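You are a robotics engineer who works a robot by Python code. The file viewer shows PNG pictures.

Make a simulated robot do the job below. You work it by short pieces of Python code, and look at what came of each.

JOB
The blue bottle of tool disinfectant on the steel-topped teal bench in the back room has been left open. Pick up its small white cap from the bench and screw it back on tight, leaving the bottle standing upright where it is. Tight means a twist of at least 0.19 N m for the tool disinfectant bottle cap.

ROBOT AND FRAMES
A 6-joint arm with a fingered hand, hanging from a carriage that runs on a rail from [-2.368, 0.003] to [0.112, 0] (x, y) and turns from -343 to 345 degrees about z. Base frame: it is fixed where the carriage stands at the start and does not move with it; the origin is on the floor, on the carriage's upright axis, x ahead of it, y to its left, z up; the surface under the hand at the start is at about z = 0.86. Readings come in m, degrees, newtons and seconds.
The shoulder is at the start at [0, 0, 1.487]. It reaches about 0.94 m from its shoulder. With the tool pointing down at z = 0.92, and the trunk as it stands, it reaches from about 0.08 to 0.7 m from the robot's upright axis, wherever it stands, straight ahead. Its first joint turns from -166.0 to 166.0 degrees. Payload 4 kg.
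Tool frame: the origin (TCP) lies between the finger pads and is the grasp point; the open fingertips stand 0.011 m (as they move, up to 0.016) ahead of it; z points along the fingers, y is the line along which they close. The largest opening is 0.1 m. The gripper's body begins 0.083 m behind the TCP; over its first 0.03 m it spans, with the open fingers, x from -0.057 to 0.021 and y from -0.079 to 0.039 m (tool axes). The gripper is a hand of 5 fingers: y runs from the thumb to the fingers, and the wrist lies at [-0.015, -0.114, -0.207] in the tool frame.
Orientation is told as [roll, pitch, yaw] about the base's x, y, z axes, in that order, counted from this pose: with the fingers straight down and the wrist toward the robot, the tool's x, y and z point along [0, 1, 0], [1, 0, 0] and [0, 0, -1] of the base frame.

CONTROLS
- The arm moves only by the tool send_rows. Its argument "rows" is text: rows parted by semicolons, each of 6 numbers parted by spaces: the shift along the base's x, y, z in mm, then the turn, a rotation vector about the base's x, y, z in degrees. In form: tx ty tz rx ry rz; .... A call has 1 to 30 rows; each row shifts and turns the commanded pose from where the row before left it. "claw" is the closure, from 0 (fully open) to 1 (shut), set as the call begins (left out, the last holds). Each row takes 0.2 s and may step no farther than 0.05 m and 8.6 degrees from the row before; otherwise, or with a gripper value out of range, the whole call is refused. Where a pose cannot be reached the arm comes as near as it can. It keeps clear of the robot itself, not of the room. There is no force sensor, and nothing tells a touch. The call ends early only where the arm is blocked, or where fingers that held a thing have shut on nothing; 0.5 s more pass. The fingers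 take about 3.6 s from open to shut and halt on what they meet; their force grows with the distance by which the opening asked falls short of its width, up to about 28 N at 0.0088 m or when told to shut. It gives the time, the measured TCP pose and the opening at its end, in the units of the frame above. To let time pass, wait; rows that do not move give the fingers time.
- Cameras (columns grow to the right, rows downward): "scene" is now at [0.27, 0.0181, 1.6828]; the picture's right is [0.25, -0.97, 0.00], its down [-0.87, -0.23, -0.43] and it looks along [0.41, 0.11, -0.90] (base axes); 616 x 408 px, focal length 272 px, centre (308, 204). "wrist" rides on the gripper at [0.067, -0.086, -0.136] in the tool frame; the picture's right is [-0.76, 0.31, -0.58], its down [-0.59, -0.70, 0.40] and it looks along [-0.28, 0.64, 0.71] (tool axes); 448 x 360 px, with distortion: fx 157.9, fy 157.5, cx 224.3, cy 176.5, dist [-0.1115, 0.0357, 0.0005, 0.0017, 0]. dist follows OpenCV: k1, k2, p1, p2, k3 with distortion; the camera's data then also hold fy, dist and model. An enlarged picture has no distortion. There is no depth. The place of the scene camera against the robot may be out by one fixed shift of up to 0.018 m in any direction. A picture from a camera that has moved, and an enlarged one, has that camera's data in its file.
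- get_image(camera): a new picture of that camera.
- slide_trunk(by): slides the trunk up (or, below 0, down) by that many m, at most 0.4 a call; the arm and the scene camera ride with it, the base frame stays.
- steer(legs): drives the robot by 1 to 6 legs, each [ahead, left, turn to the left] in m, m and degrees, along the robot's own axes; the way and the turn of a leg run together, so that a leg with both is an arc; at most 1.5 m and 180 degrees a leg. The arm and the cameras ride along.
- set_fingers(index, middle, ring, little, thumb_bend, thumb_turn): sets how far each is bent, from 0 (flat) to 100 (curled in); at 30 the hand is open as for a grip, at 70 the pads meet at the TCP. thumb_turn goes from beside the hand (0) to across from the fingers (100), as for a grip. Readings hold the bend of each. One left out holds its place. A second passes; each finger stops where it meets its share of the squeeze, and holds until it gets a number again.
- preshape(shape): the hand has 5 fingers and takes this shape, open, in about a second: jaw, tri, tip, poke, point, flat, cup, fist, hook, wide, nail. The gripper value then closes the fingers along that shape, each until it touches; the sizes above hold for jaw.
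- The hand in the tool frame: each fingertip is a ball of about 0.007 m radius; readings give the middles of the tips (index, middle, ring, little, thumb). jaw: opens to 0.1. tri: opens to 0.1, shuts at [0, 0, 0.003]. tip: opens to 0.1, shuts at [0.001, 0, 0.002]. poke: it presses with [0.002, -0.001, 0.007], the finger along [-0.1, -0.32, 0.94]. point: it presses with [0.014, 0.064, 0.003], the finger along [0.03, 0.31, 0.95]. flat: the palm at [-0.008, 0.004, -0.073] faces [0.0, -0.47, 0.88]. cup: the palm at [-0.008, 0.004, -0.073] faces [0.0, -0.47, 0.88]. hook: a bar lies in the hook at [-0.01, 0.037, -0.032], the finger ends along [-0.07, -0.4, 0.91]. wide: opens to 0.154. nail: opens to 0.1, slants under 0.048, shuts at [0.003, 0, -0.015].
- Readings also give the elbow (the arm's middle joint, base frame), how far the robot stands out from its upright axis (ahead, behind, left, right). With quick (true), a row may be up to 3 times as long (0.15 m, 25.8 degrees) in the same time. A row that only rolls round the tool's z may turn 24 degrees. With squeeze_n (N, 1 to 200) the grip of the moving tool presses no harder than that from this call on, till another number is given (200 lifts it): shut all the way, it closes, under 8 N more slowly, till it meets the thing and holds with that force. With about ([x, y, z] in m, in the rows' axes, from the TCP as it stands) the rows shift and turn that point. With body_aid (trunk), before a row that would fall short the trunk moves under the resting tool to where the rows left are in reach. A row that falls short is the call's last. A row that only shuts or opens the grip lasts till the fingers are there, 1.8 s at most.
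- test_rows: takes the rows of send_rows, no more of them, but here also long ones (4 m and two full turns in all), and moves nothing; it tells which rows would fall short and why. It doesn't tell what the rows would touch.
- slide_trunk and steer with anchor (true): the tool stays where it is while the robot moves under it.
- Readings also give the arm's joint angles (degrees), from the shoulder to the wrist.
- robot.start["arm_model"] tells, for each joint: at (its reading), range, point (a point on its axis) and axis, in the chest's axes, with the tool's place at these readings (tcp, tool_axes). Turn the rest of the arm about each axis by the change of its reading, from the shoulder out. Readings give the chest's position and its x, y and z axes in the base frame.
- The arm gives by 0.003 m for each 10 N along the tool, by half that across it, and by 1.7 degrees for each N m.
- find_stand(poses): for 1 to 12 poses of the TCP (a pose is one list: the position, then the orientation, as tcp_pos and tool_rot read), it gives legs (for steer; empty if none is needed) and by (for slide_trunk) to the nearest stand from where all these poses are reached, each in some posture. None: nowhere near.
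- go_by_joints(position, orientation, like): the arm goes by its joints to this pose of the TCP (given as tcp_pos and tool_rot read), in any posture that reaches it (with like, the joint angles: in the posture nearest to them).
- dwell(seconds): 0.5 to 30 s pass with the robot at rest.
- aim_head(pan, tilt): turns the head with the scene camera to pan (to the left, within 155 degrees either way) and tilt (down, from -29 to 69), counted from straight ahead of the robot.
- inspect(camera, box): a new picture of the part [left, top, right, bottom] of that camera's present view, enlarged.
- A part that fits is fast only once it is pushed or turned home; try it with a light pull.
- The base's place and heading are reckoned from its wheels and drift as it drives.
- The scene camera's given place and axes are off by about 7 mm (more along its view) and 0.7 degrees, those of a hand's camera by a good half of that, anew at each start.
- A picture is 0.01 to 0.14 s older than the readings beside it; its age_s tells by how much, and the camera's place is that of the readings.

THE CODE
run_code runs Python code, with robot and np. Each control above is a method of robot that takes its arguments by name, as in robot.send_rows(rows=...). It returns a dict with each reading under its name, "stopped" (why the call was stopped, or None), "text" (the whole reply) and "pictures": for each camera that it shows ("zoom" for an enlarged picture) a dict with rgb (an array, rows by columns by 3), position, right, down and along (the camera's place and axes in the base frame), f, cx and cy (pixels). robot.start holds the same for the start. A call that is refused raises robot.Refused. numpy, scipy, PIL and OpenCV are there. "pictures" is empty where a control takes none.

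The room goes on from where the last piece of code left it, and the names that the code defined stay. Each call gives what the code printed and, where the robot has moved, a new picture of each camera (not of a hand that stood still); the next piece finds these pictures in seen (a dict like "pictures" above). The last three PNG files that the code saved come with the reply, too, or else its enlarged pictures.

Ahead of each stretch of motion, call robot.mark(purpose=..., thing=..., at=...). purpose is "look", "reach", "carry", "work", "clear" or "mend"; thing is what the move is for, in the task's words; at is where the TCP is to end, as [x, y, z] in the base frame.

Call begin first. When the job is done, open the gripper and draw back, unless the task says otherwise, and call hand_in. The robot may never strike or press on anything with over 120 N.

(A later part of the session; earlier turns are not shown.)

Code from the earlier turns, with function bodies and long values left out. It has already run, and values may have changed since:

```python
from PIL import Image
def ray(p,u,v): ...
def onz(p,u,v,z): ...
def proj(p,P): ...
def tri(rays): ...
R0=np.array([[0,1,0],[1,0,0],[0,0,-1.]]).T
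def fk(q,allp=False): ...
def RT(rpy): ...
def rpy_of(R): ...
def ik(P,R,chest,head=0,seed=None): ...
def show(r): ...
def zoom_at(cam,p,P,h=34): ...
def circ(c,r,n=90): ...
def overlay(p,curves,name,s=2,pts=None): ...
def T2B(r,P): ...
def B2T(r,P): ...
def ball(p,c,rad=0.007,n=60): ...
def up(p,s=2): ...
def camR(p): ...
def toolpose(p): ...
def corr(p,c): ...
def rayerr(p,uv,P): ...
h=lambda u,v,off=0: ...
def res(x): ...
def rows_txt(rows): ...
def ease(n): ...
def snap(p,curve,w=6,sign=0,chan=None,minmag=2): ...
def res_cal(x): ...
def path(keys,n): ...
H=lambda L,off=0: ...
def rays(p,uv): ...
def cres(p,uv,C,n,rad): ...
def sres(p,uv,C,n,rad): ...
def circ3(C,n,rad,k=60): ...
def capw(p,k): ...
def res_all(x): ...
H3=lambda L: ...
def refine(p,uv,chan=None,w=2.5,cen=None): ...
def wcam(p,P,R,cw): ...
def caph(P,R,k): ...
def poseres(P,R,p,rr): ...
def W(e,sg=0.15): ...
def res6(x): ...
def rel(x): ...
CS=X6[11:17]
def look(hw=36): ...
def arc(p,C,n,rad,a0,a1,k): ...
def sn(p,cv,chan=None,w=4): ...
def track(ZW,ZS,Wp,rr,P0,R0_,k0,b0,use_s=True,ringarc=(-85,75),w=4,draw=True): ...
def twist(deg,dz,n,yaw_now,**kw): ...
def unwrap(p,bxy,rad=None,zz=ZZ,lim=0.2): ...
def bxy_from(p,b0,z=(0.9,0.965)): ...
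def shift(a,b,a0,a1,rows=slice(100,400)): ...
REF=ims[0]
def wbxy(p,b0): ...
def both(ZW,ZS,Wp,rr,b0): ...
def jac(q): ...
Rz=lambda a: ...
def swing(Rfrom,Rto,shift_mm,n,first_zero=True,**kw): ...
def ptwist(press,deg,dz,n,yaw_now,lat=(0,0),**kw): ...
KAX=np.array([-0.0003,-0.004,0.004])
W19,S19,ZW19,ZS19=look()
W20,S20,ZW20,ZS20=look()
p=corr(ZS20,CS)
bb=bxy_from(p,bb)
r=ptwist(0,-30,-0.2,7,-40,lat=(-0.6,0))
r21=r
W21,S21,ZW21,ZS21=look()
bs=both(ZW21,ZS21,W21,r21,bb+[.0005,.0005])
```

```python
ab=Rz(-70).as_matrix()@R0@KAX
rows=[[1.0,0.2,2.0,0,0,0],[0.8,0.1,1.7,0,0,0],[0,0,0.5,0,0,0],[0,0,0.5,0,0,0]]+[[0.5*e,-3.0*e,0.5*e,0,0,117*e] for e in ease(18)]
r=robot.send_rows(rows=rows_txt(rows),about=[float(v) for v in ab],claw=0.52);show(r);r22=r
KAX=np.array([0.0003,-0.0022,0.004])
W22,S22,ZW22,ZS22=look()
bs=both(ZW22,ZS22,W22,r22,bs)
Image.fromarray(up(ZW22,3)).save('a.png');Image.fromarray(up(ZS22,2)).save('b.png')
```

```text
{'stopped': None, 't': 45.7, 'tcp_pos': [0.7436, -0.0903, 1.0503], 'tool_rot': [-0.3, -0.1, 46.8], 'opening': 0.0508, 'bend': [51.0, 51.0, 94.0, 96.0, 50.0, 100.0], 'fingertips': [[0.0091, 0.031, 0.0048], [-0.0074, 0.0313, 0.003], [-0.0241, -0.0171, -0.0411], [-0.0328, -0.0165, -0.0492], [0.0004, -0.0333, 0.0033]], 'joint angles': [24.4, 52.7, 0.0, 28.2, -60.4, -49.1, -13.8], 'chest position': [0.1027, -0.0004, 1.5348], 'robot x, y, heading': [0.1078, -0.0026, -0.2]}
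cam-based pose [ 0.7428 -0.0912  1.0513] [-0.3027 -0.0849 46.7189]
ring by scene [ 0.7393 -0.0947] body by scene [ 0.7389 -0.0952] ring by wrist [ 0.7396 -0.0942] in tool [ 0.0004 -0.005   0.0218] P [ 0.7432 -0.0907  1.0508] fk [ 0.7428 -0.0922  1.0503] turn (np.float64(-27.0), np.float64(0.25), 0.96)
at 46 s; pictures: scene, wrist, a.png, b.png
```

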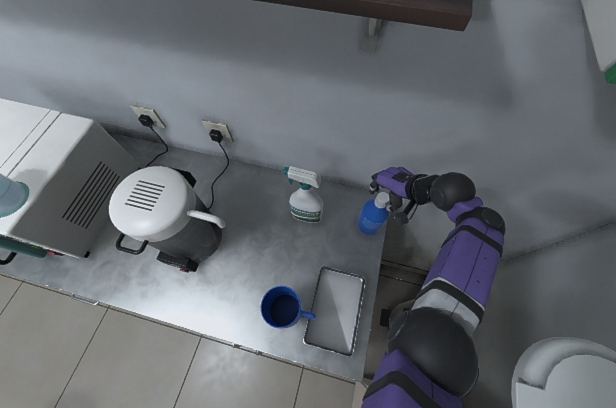

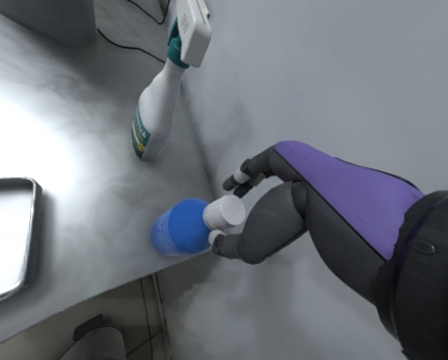

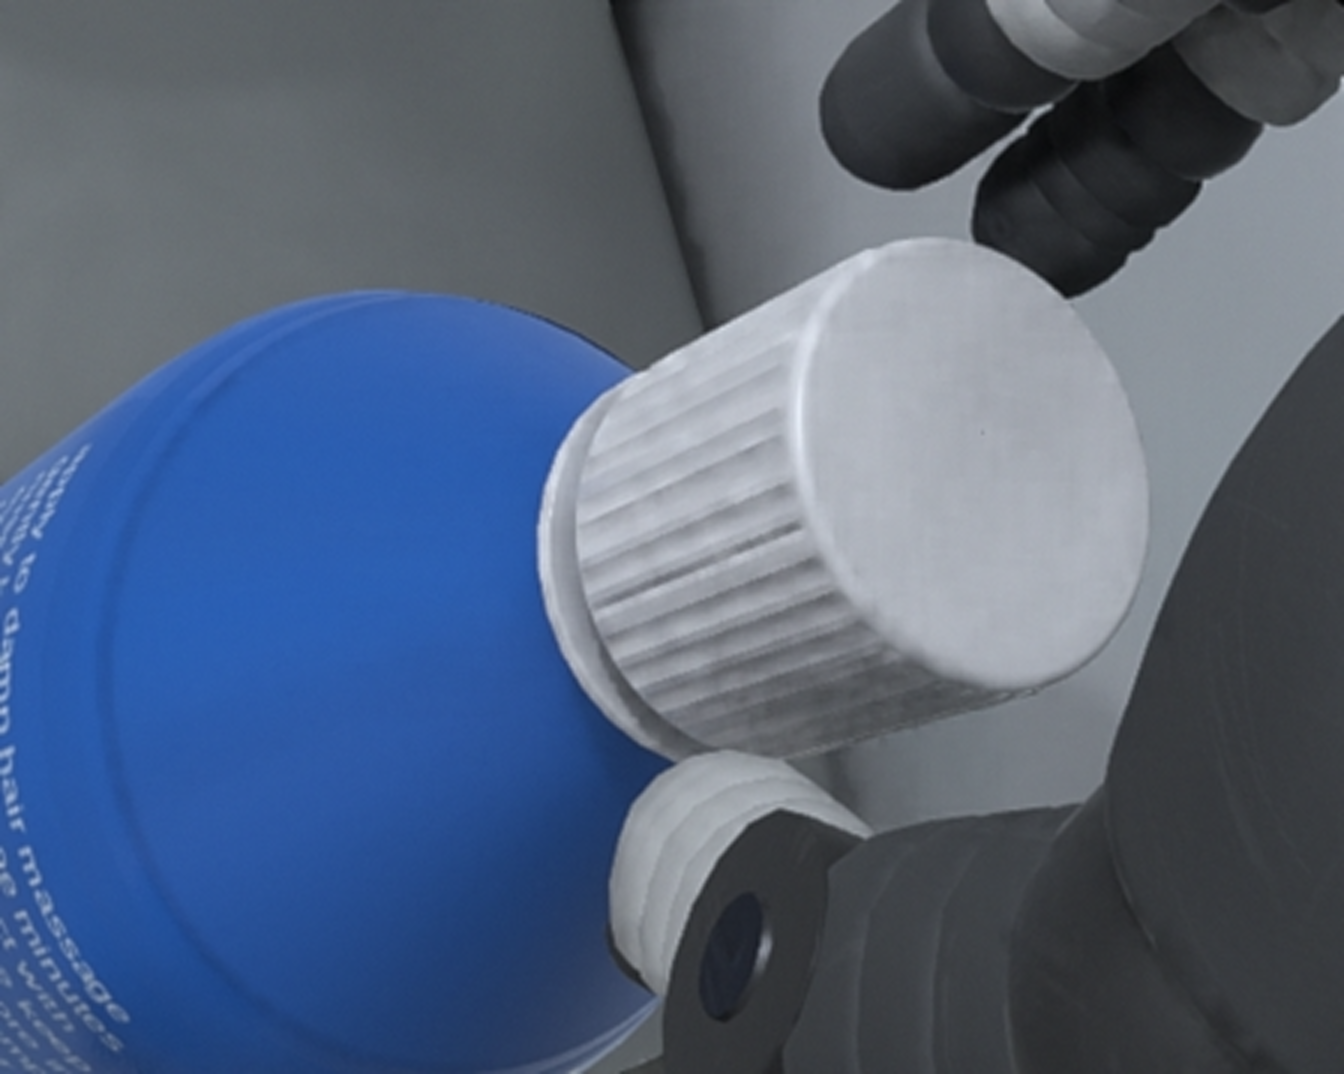

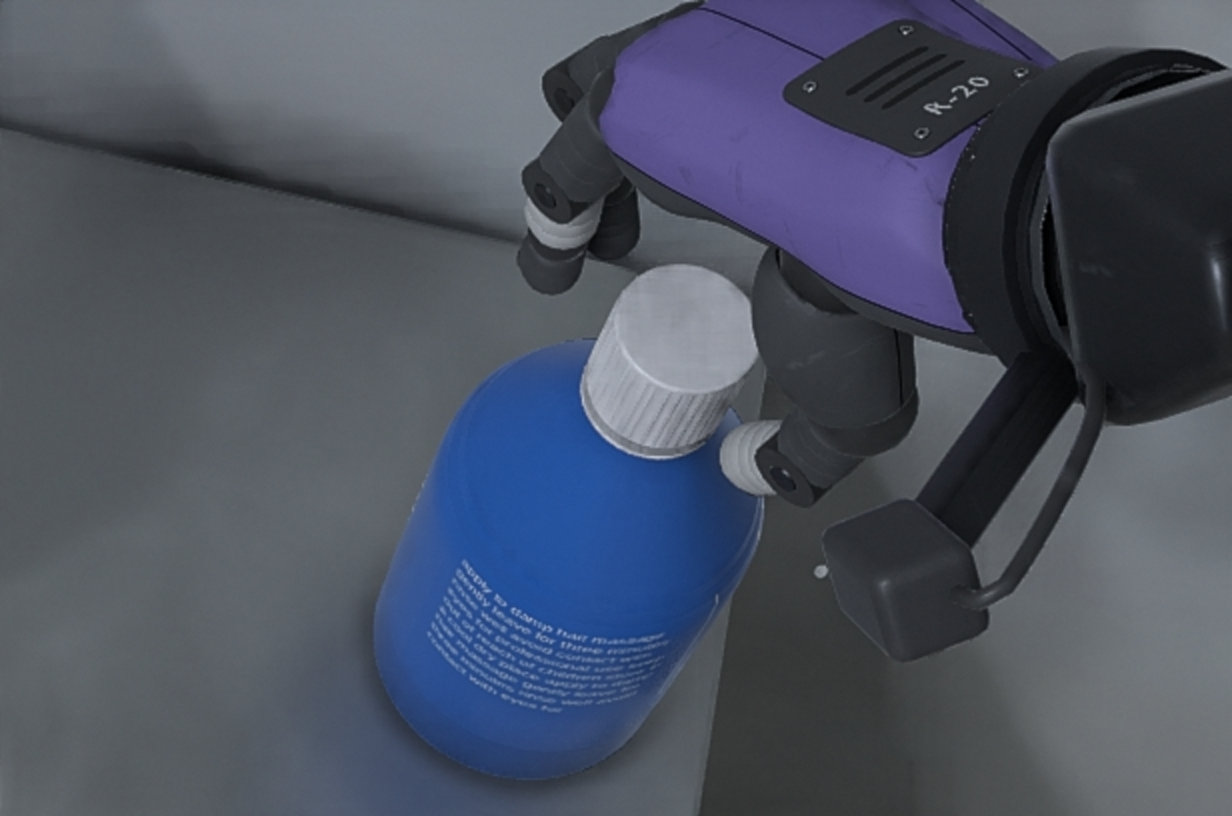

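```python
r=robot.send_rows(rows='0 0 0 0 0 0',claw=1.0);show(r);r23=r
W23,S23,ZW23,ZS23=look()
bs=both(ZW23,ZS23,W23,r23,bs)
def ptwist(press,deg,dz,n,yaw_now,lat=(0,0),plat=(0,0),**kw):
    ab=Rz(yaw_now).as_matrix()@R0@KAX
    rows=([[plat[0]/3,plat[1]/3,-press/3,0,0,0]]*3 if press else [])+[[lat[0]*e,lat[1]*e,dz*e,0,0,deg*e] for e in ease(n)]
    rr=robot.send_rows(rows=rows_txt(rows),about=[float(v) for v in ab],**kw);show(rr);return rr
assert 0.015<r['opening']<0.026
r=ptwist(6,-14,-0.1,4,47,plat=(-2.7,-0.5));r24=r
W24,S24,ZW24,ZS24=look()
bs=both(ZW24,ZS24,W24,r24,bs)
Image.fromarray(up(ZW24,3)).save('a.png');Image.fromarray(up(ZS24,2)).save('b.png')
```

```text
{'stopped': None, 't': 47.5, 'tcp_pos': [0.7436, -0.0906, 1.0504], 'tool_rot': [-0.4, -0.1, 46.8], 'opening': 0.0257, 'bend': [59.0, 61.0, 97.0, 100.0, 60.0, 100.0], 'fingertips': [[0.0074, 0.0222, 0.0036], [-0.0129, 0.0175, 0.0041], [-0.0233, -0.0185, -0.0469], [-0.0313, -0.0171, -0.0576], [0.0032, -0.0186, 0.0027]], 'joint angles': [24.4, 52.6, 0.0, 28.3, -60.4, -49.1, -13.7], 'chest position': [0.1027, -0.0005, 1.5348], 'robot x, y, heading': [0.1079, -0.0026, -0.2]}
cam-based pose [ 0.7428 -0.0915  1.0513] [-0.3174 -0.1161 46.6528]
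ring by scene [ 0.7417 -0.0914] body by scene [ 0.7387 -0.0924] ring by wrist [ 0.7421 -0.0908] in tool [ 0.0011 -0.0006  0.0219] P [ 0.7432 -0.091   1.0509] fk [ 0.7425 -0.0921  1.0498] turn (np.float64(-32.25), np.float64(-2.25), 0.88)
{'stopped': None, 't': 49.4, 'tcp_pos': [0.7428, -0.0924, 1.0523], 'tool_rot': [-0.5, -0.4, 33.0], 'opening': 0.0215, 'bend': [60.0, 60.0, 100.0, 100.0, 65.0, 100.0], 'fingertips': [[0.0087, 0.0214, 0.0029], [-0.0084, 0.0195, 0.0051], [-0.0233, -0.0203, -0.0542], [-0.0315, -0.0166, -0.0623], [-0.002, -0.0179, 0.0018]], 'joint angles': [23.4, 42.4, 0.0, 49.0, -57.2, -53.4, 1.1], 'chest position': [0.1033, -0.0004, 1.5348], 'robot x, y, heading': [0.1079, -0.0026, -0.2]}
cam-based pose [ 0.7428 -0.0922  1.0498] [-0.497  -0.4115 32.9447]
ring by scene [ 0.7414 -0.0907] body by scene [ 0.7412 -0.091 ] ring by wrist [ 0.7414 -0.0905] in tool [ 0.0024 -0.0003  0.022 ] P [ 0.7428 -0.0923  1.0511] fk [ 0.7432 -0.0929  1.0494] turn (np.float64(-40.25), np.float64(0.0), 0.94)
at 49 s; pictures: scene, wrist, a.png, b.png
```

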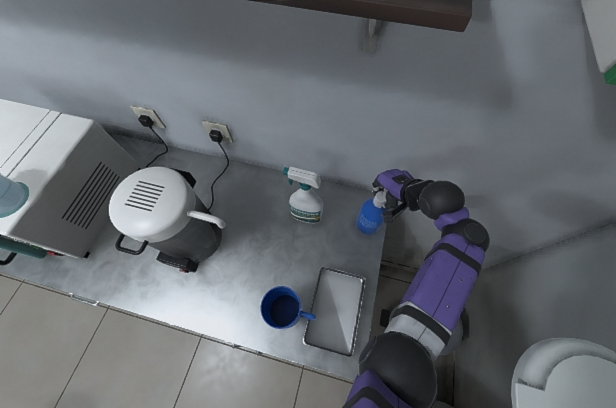

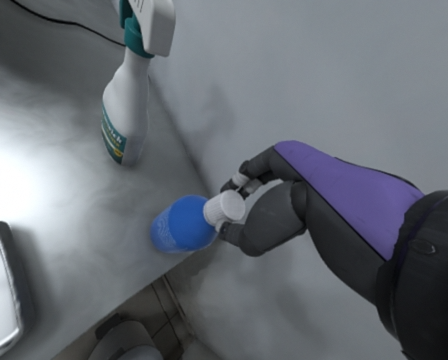

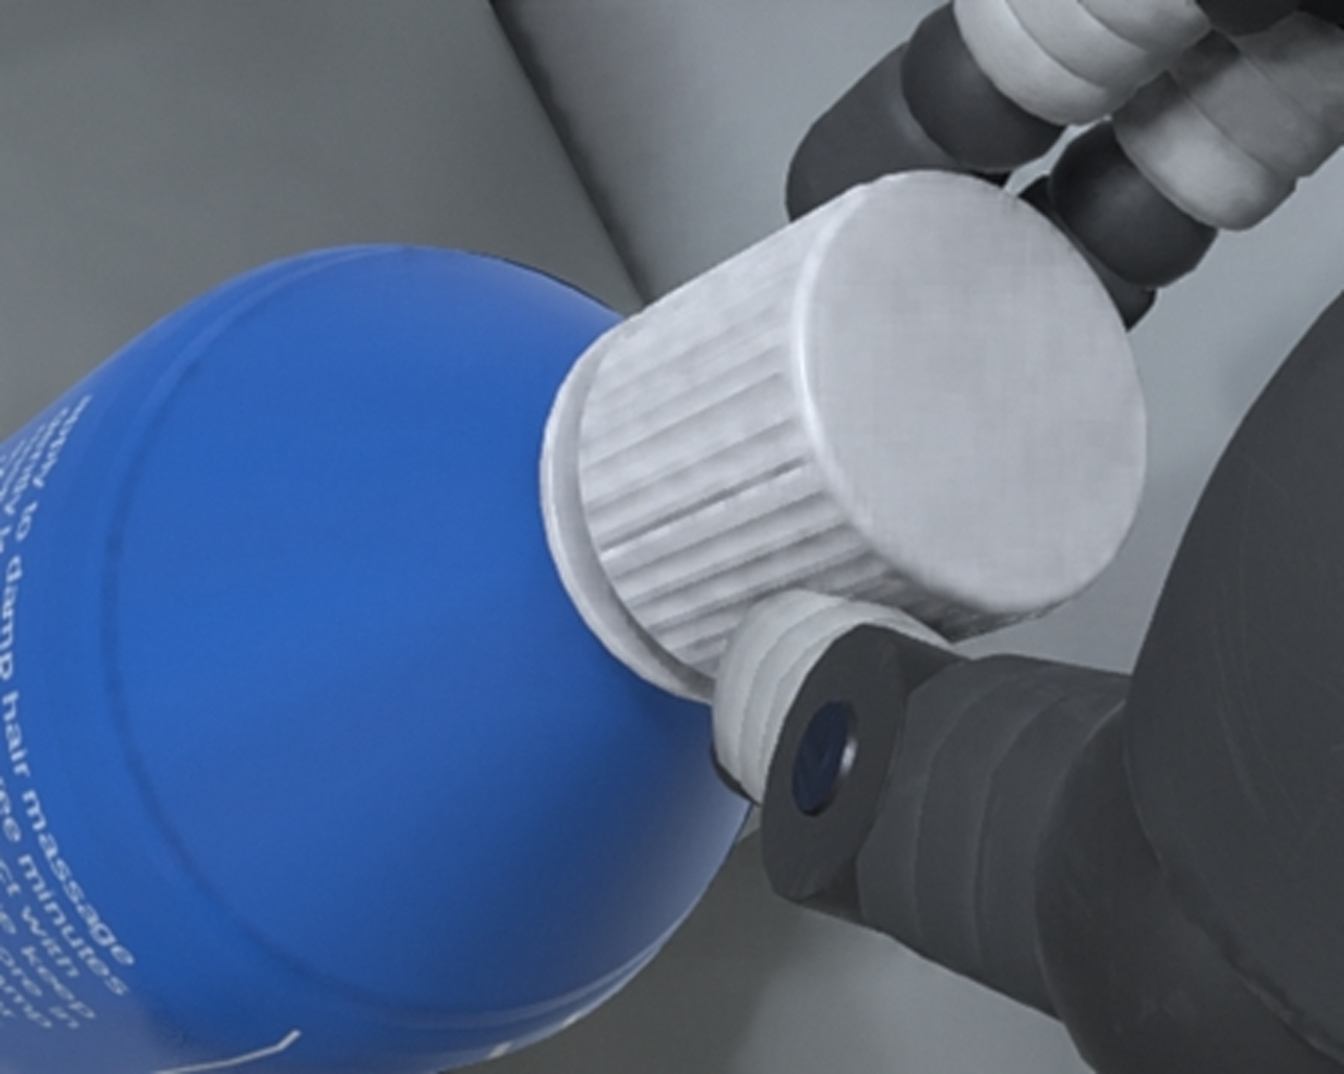

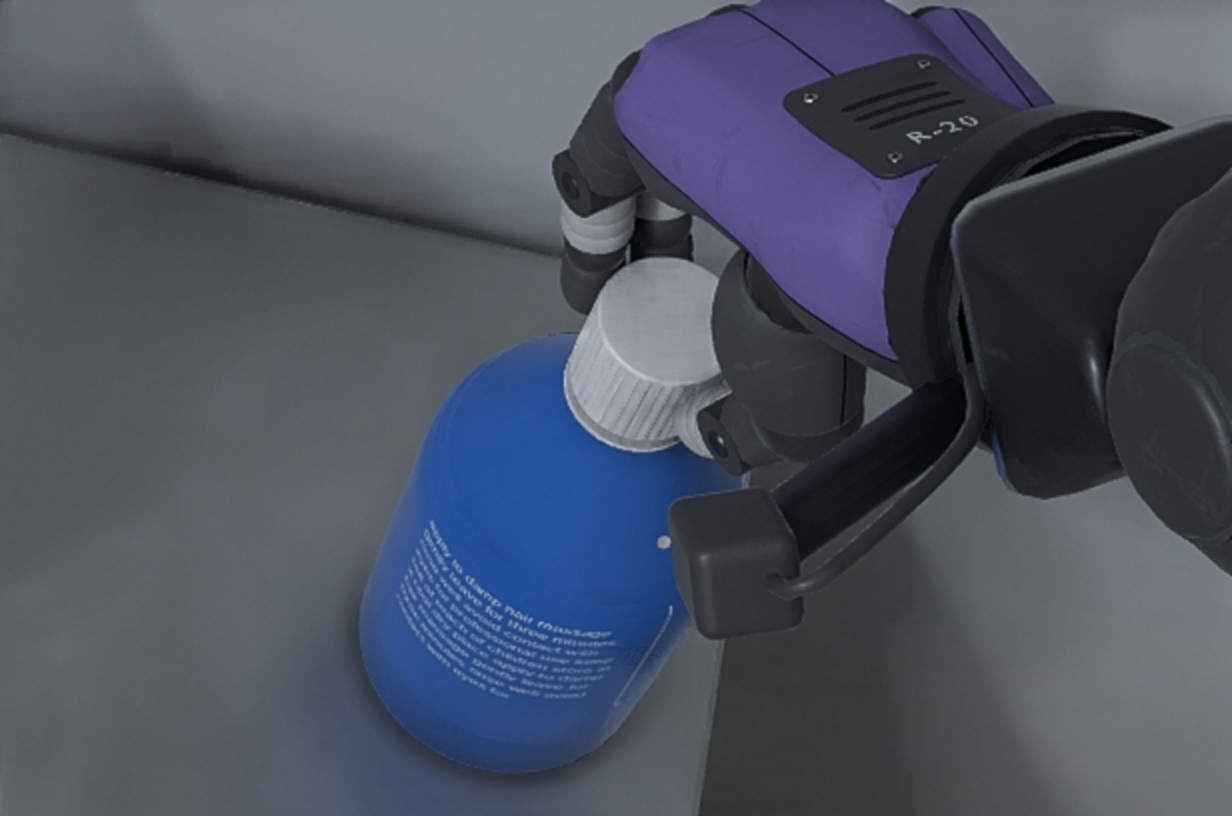

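```python
KAX=np.array([0.0018,0.0021,0.004])
r=ptwist(0,-15,-0.2,5,33);r25=r
W25,S25,ZW25,ZS25=look()
p=corr(ZS25,CS);bb=bxy_from(p,bs);print(bb,shift(REF,unwrap(p,bb),175,222))
print('fk',fk(np.array(r['joint angles']))[0]+r['chest position'])
Image.fromarray(up(ZW25,3)).save('a.png');Image.fromarray(up(ZS25,2)).save('b.png')
```

```text
{'stopped': None, 't': 50.8, 'tcp_pos': [0.7422, -0.0925, 1.0506], 'tool_rot': [-0.5, -0.5, 18.1], 'opening': 0.0216, 'bend': [59.0, 60.0, 100.0, 100.0, 61.0, 100.0], 'fingertips': [[0.0077, 0.0214, 0.0026], [-0.0084, 0.0195, 0.0051], [-0.0233, -0.0203, -0.0542], [-0.0315, -0.0166, -0.0623], [-0.0012, -0.0194, 0.003]], 'joint angles': [20.7, 34.6, 0.0, 63.1, -45.9, -58.2, 8.4], 'chest position': [0.1033, -0.0005, 1.5348], 'robot x, y, heading': [0.1079, -0.0026, -0.2]}
cam-based pose [ 0.7416 -0.092   1.0502] [-0.3441 -0.6273 18.1562]
[ 0.7408 -0.0917] (np.float64(-41.5), np.float64(0.5), 0.92)
fk [ 0.7418 -0.0925  1.0482]
at 51 s; pictures: scene, wrist, a.png, b.png
```

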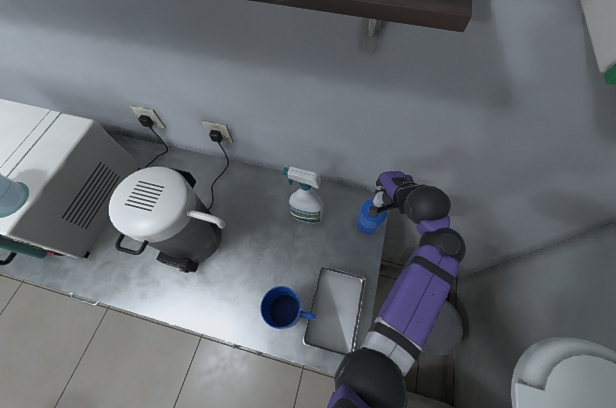

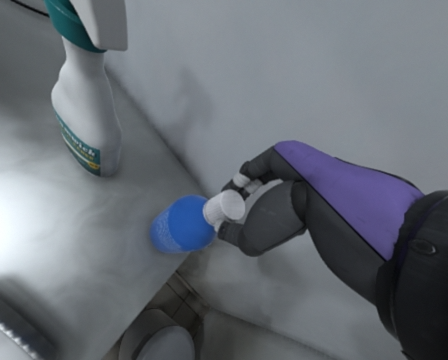

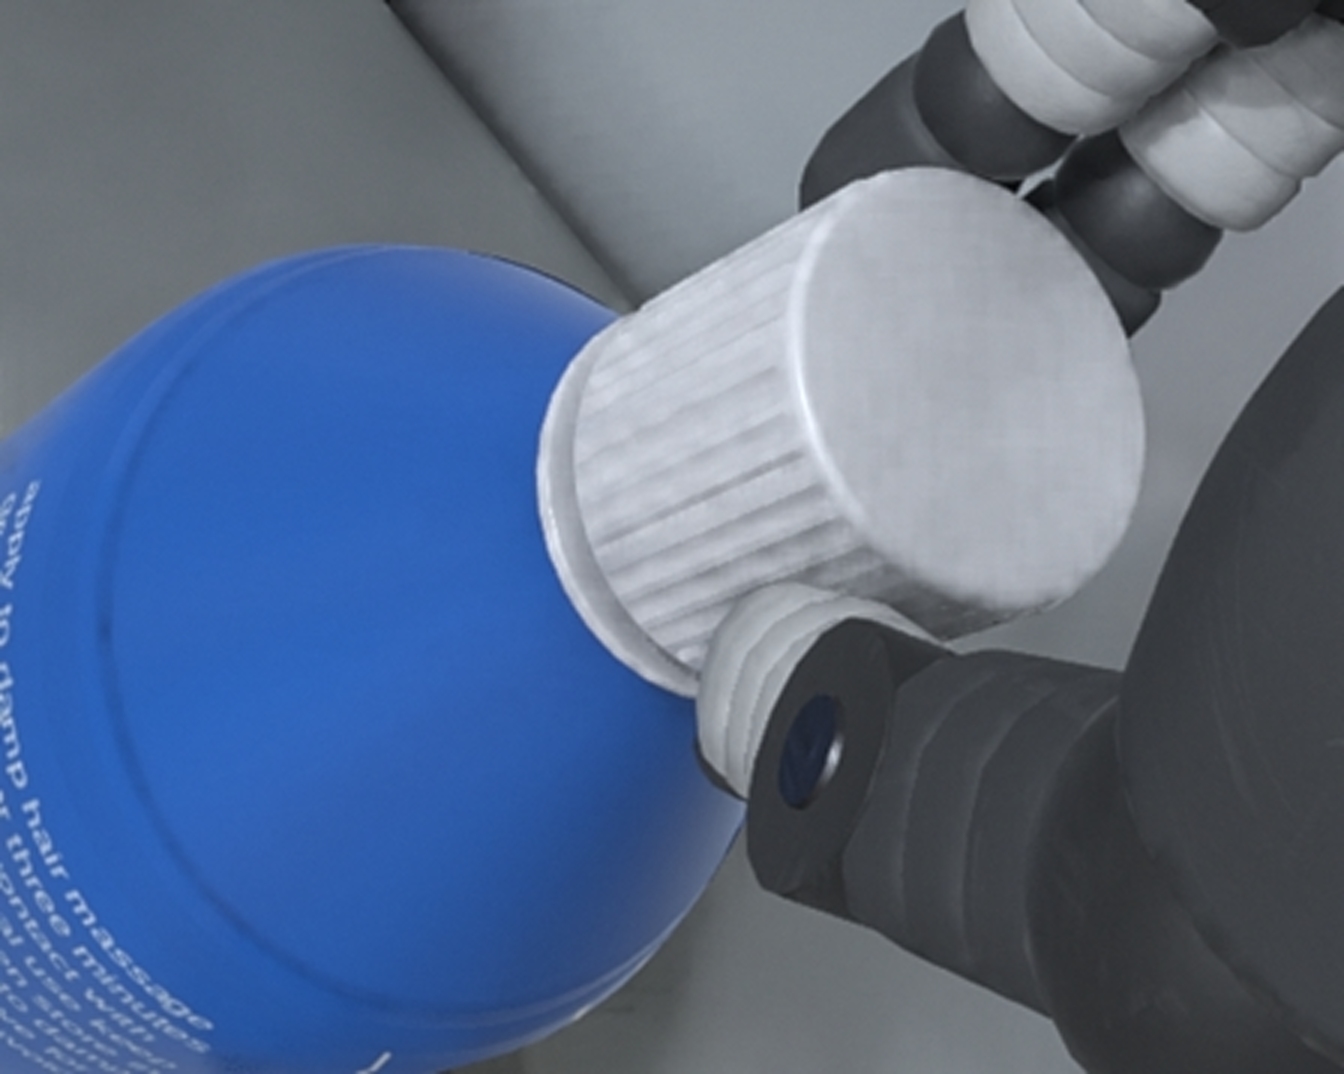

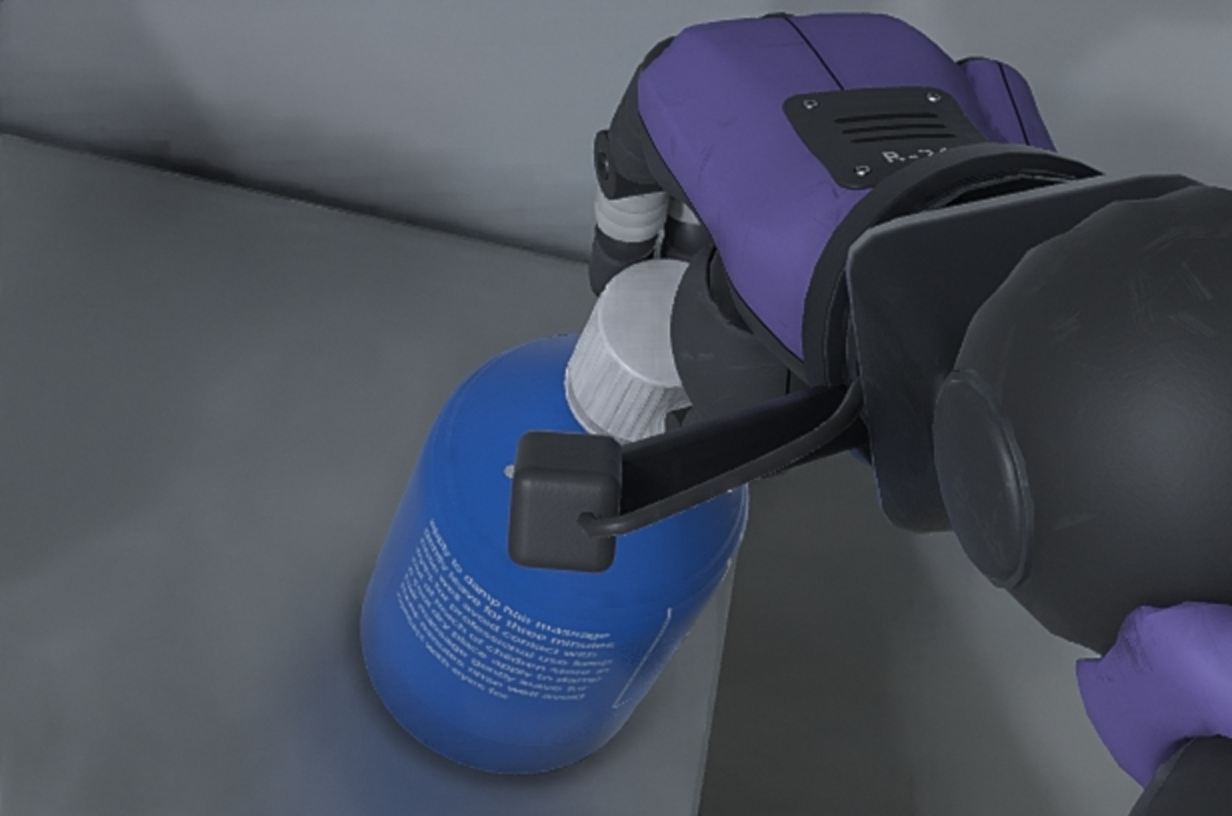

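```python
r=ptwist(0,-56,-2.2,13,18,lat=(-0.6,0));r26=r
W26,S26,ZW26,ZS26=look()
p=corr(ZS26,CS);bb=bxy_from(p,bb);print(bb,shift(REF,unwrap(p,bb),180,225))
print('fk',fk(np.array(r['joint angles']))[0]+r['chest position'])
Image.fromarray(up(ZW26,3)).save('a.png');Image.fromarray(up(ZS26,2)).save('b.png')
```

```text
{'stopped': None, 't': 53.7, 'tcp_pos': [0.7402, -0.0895, 1.0505], 'tool_rot': [0.2, -0.6, -37.9], 'opening': 0.0221, 'bend': [59.0, 61.0, 100.0, 100.0, 61.0, 100.0], 'fingertips': [[0.0068, 0.022, 0.003], [-0.0079, 0.0175, 0.0038], [-0.0233, -0.0203, -0.0542], [-0.0315, -0.0166, -0.0623], [0.0009, -0.0196, 0.0032]], 'joint angles': [-3.1, 32.4, 0.0, 66.9, 50.5, -59.0, -11.6], 'chest position': [0.1033, -0.0004, 1.5348], 'robot x, y, heading': [0.1079, -0.0026, -0.2]}
cam-based pose [ 0.739  -0.0901  1.0498] [  0.1101  -0.6515 -37.7914]
[ 0.7403 -0.0911] (np.float64(-76.5), np.float64(0.75), 0.74)
fk [ 0.7392 -0.0909  1.0471]
at 54 s; pictures: scene, wrist, a.png, b.png
```

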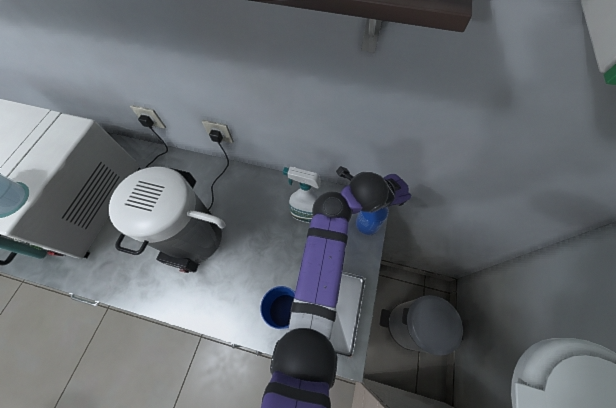

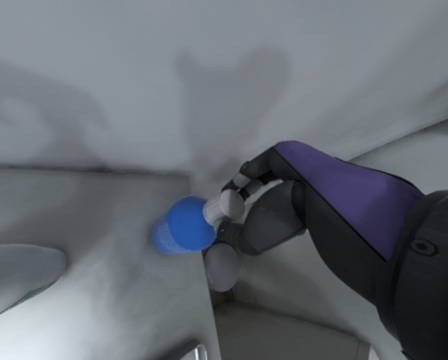

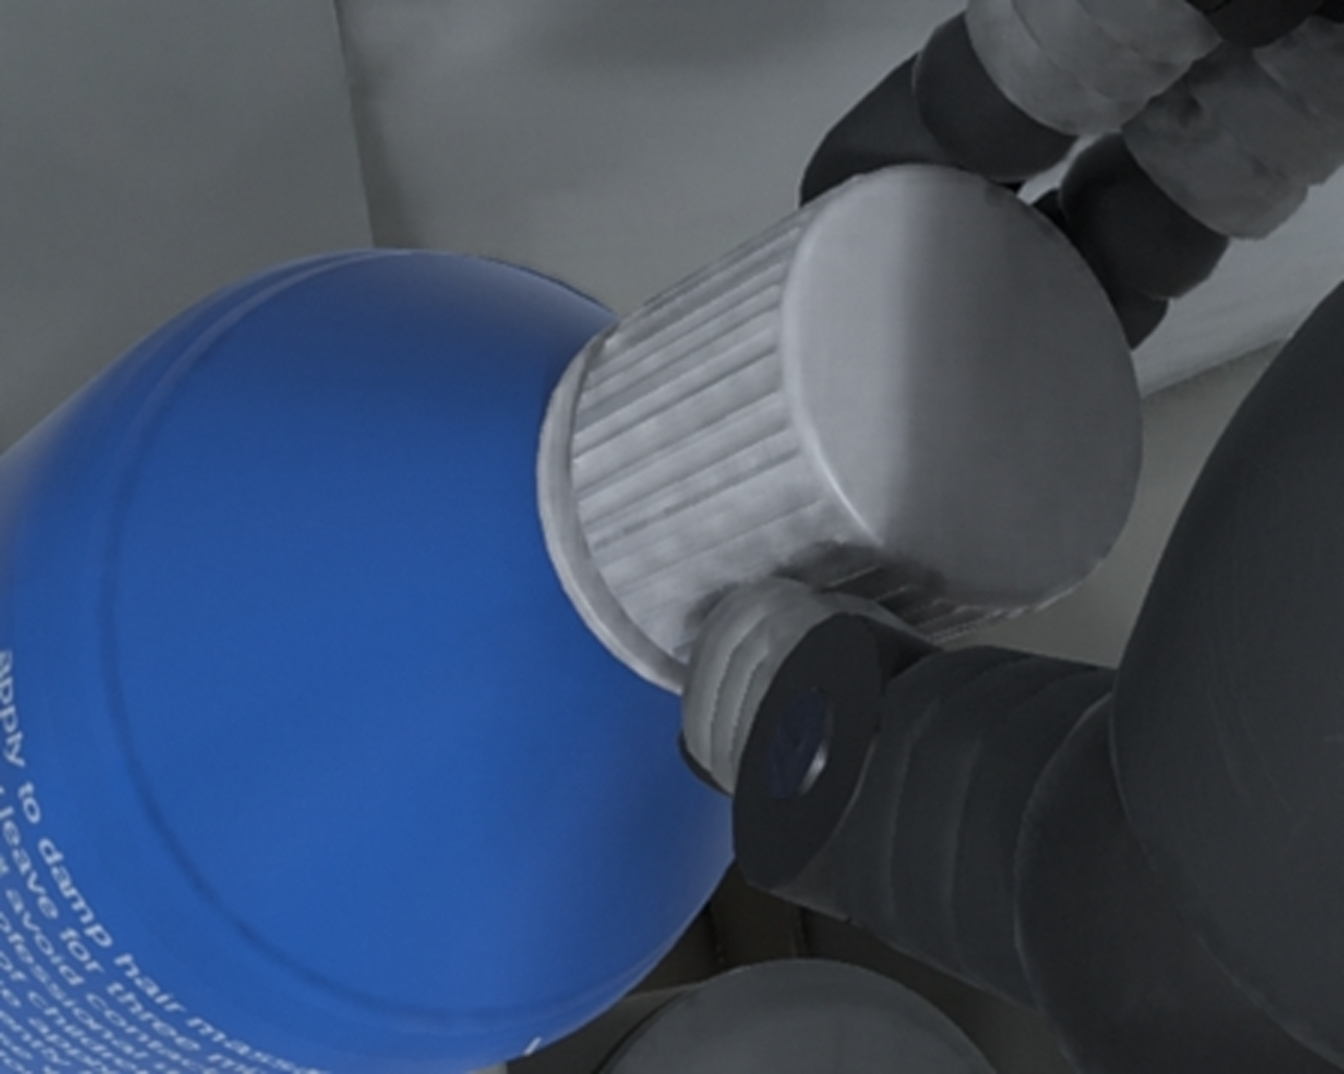

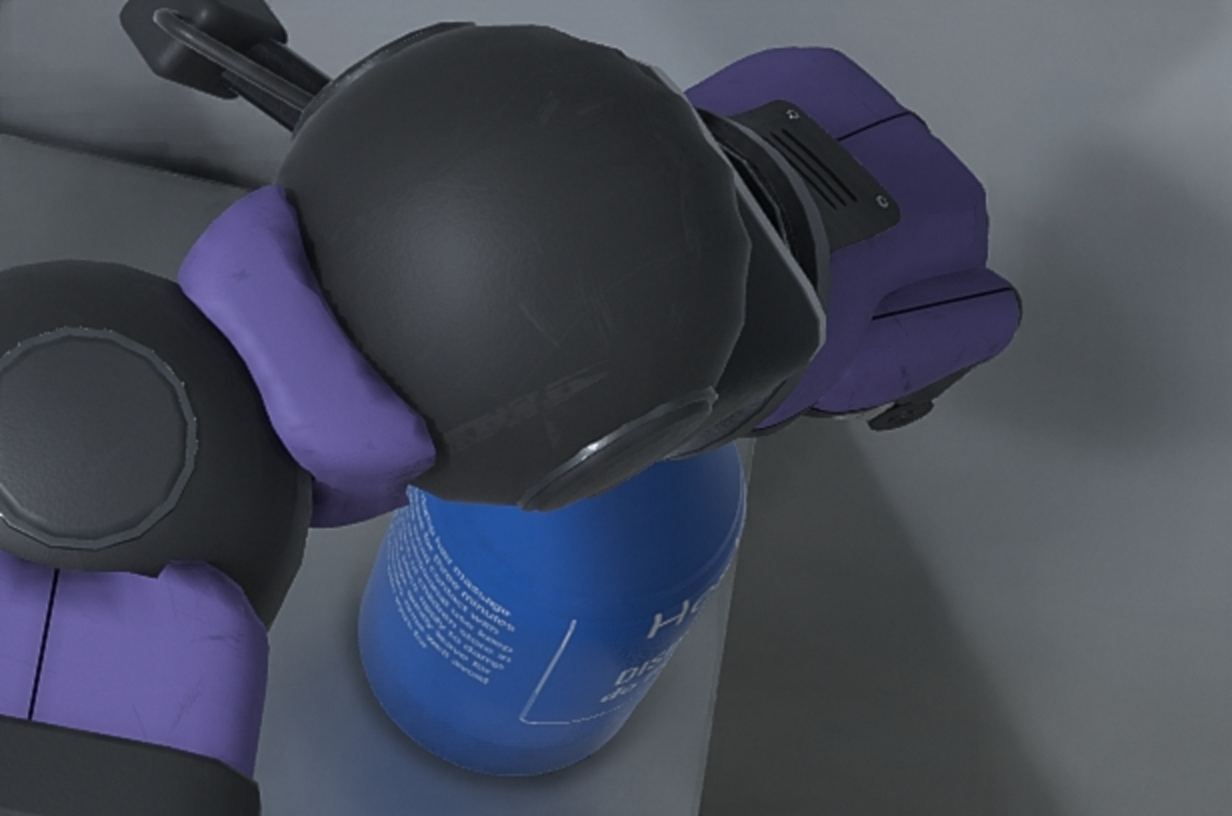

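```python
REF26=unwrap(corr(ZS26,CS),bb);bb26=bb
r=robot.send_rows(rows=rows_txt([[-0.3,0,-1.25,0,0,0]]*4));show(r);r27=r
W27,S27,ZW27,ZS27=look()
p=corr(ZS27,CS);bb=bxy_from(p,bb);print(bb,shift(REF26,unwrap(p,bb),130,215,slice(40,330)))
print('fk',fk(np.array(r['joint angles']))[0]+r['chest position'])
Image.fromarray(up(ZW27,3)).save('a.png');Image.fromarray(up(ZS27,2)).save('b.png')
```

```text
{'stopped': None, 't': 54.7, 'tcp_pos': [0.7401, -0.0905, 1.0494], 'tool_rot': [0.2, -0.7, -37.9], 'opening': 0.0224, 'bend': [59.0, 62.0, 100.0, 100.0, 60.0, 100.0], 'fingertips': [[0.0075, 0.021, 0.0028], [-0.0092, 0.0163, 0.0036], [-0.0233, -0.0203, -0.0542], [-0.0315, -0.0166, -0.0623], [0.0009, -0.0196, 0.0032]], 'joint angles': [-3.1, 32.4, 0.0, 66.7, 50.2, -58.8, -11.3], 'chest position': [0.1034, -0.0005, 1.5349], 'robot x, y, heading': [0.1078, -0.0026, -0.2]}
cam-based pose [ 0.7396 -0.0911  1.0485] [  0.1603  -0.8212 -37.8769]
[ 0.7405 -0.0908] (np.float64(-0.5), np.float64(-0.25), 0.97)
fk [ 0.7399 -0.0908  1.0464]
at 55 s; pictures: scene, wrist, a.png, b.png
```

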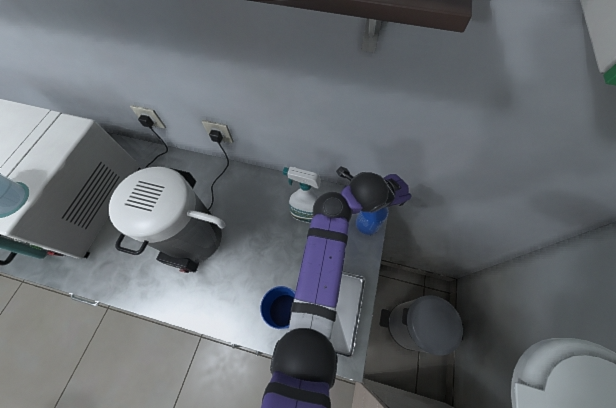

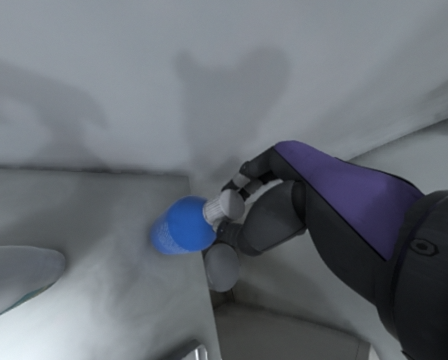

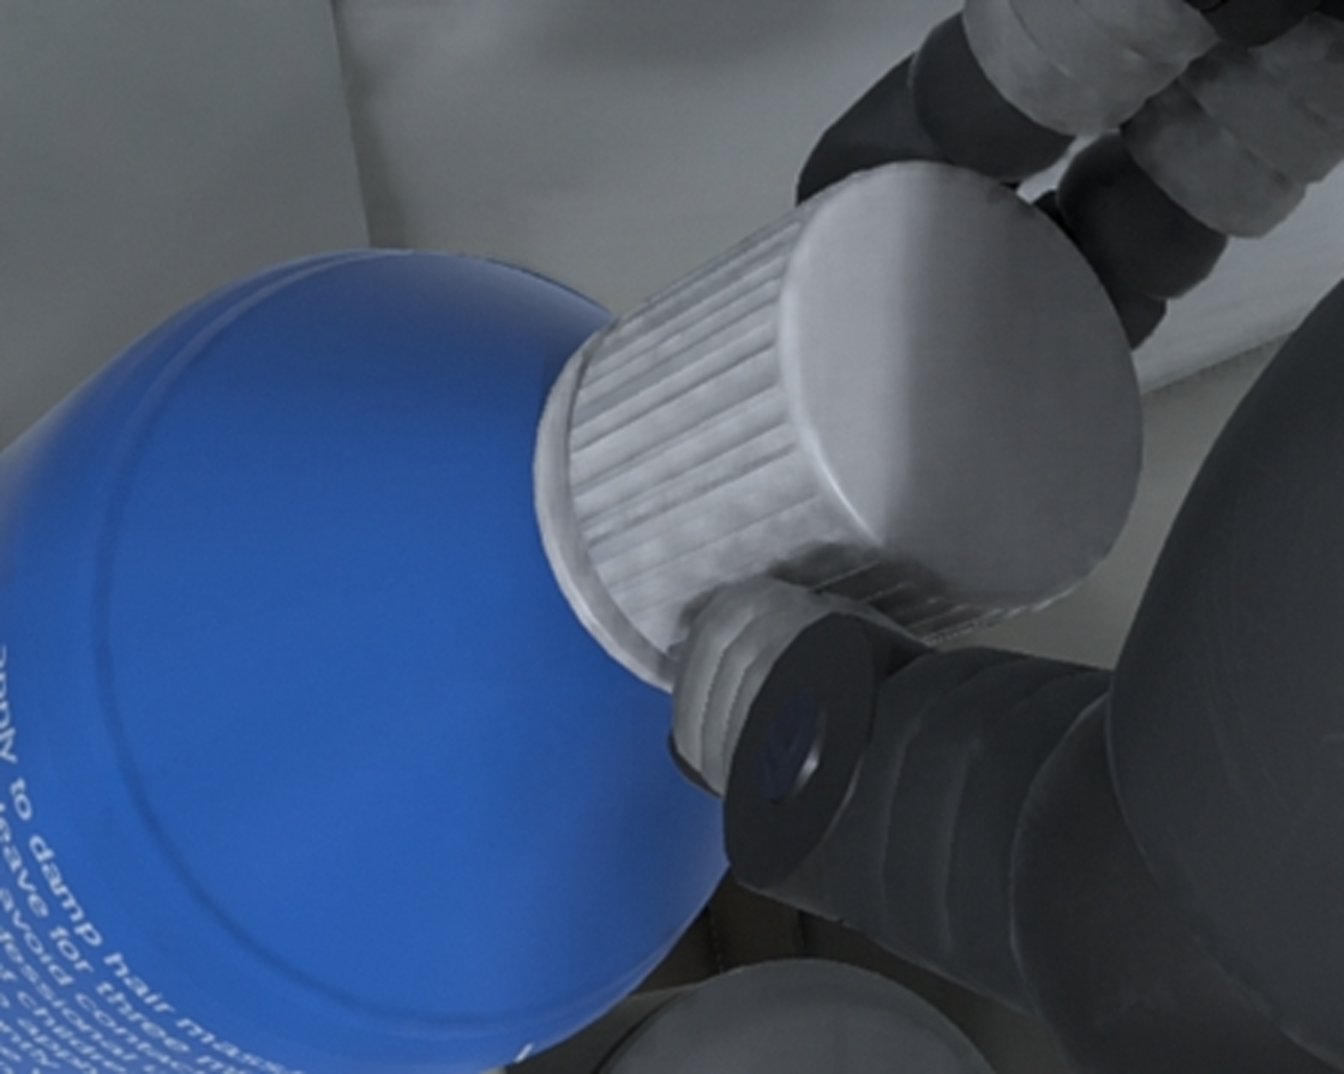

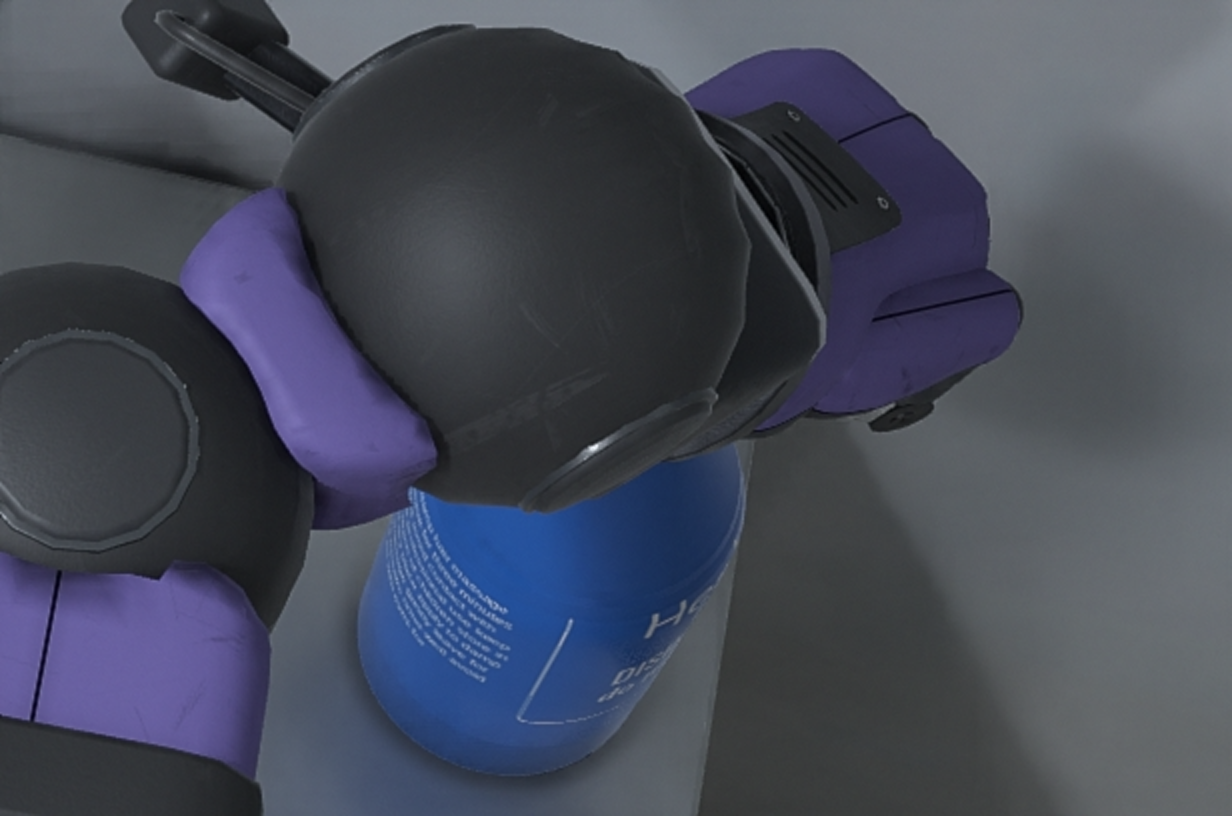

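```python
r=ptwist(0,-10,0,5,-38);r28=r
W28,S28,ZW28,ZS28=look()
p=corr(ZS28,CS);bb=bxy_from(p,bb);print(bb,shift(REF26,unwrap(p,bb),150,215,slice(40,330)))
print('fk',fk(np.array(r['joint angles']))[0]+r['chest position'])
Image.fromarray(up(ZW28,3)).save('a.png');Image.fromarray(up(ZS28,2)).save('b.png')
```

```text
{'stopped': None, 't': 56.2, 'tcp_pos': [0.7401, -0.0901, 1.0493], 'tool_rot': [0.2, -0.3, -47.9], 'opening': 0.0224, 'bend': [60.0, 61.0, 100.0, 100.0, 60.0, 100.0], 'fingertips': [[0.0075, 0.021, 0.0028], [-0.0077, 0.0183, 0.0042], [-0.0233, -0.0203, -0.0542], [-0.0315, -0.0166, -0.0623], [-0.0009, -0.0184, 0.0031]], 'joint angles': [-5.5, 36.8, 0.0, 59.2, 60.2, -56.0, -8.3], 'chest position': [0.1037, -0.0009, 1.5354], 'robot x, y, heading': [0.1079, -0.0026, -0.2]}
cam-based pose [ 0.74   -0.0895  1.0488] [  0.2459  -0.4287 -47.9445]
[ 0.7404 -0.091 ] (np.float64(-3.0), np.float64(0.0), 0.96)
fk [ 0.7399 -0.0915  1.0473]
at 56 s; pictures: scene, wrist, a.png, b.png
```

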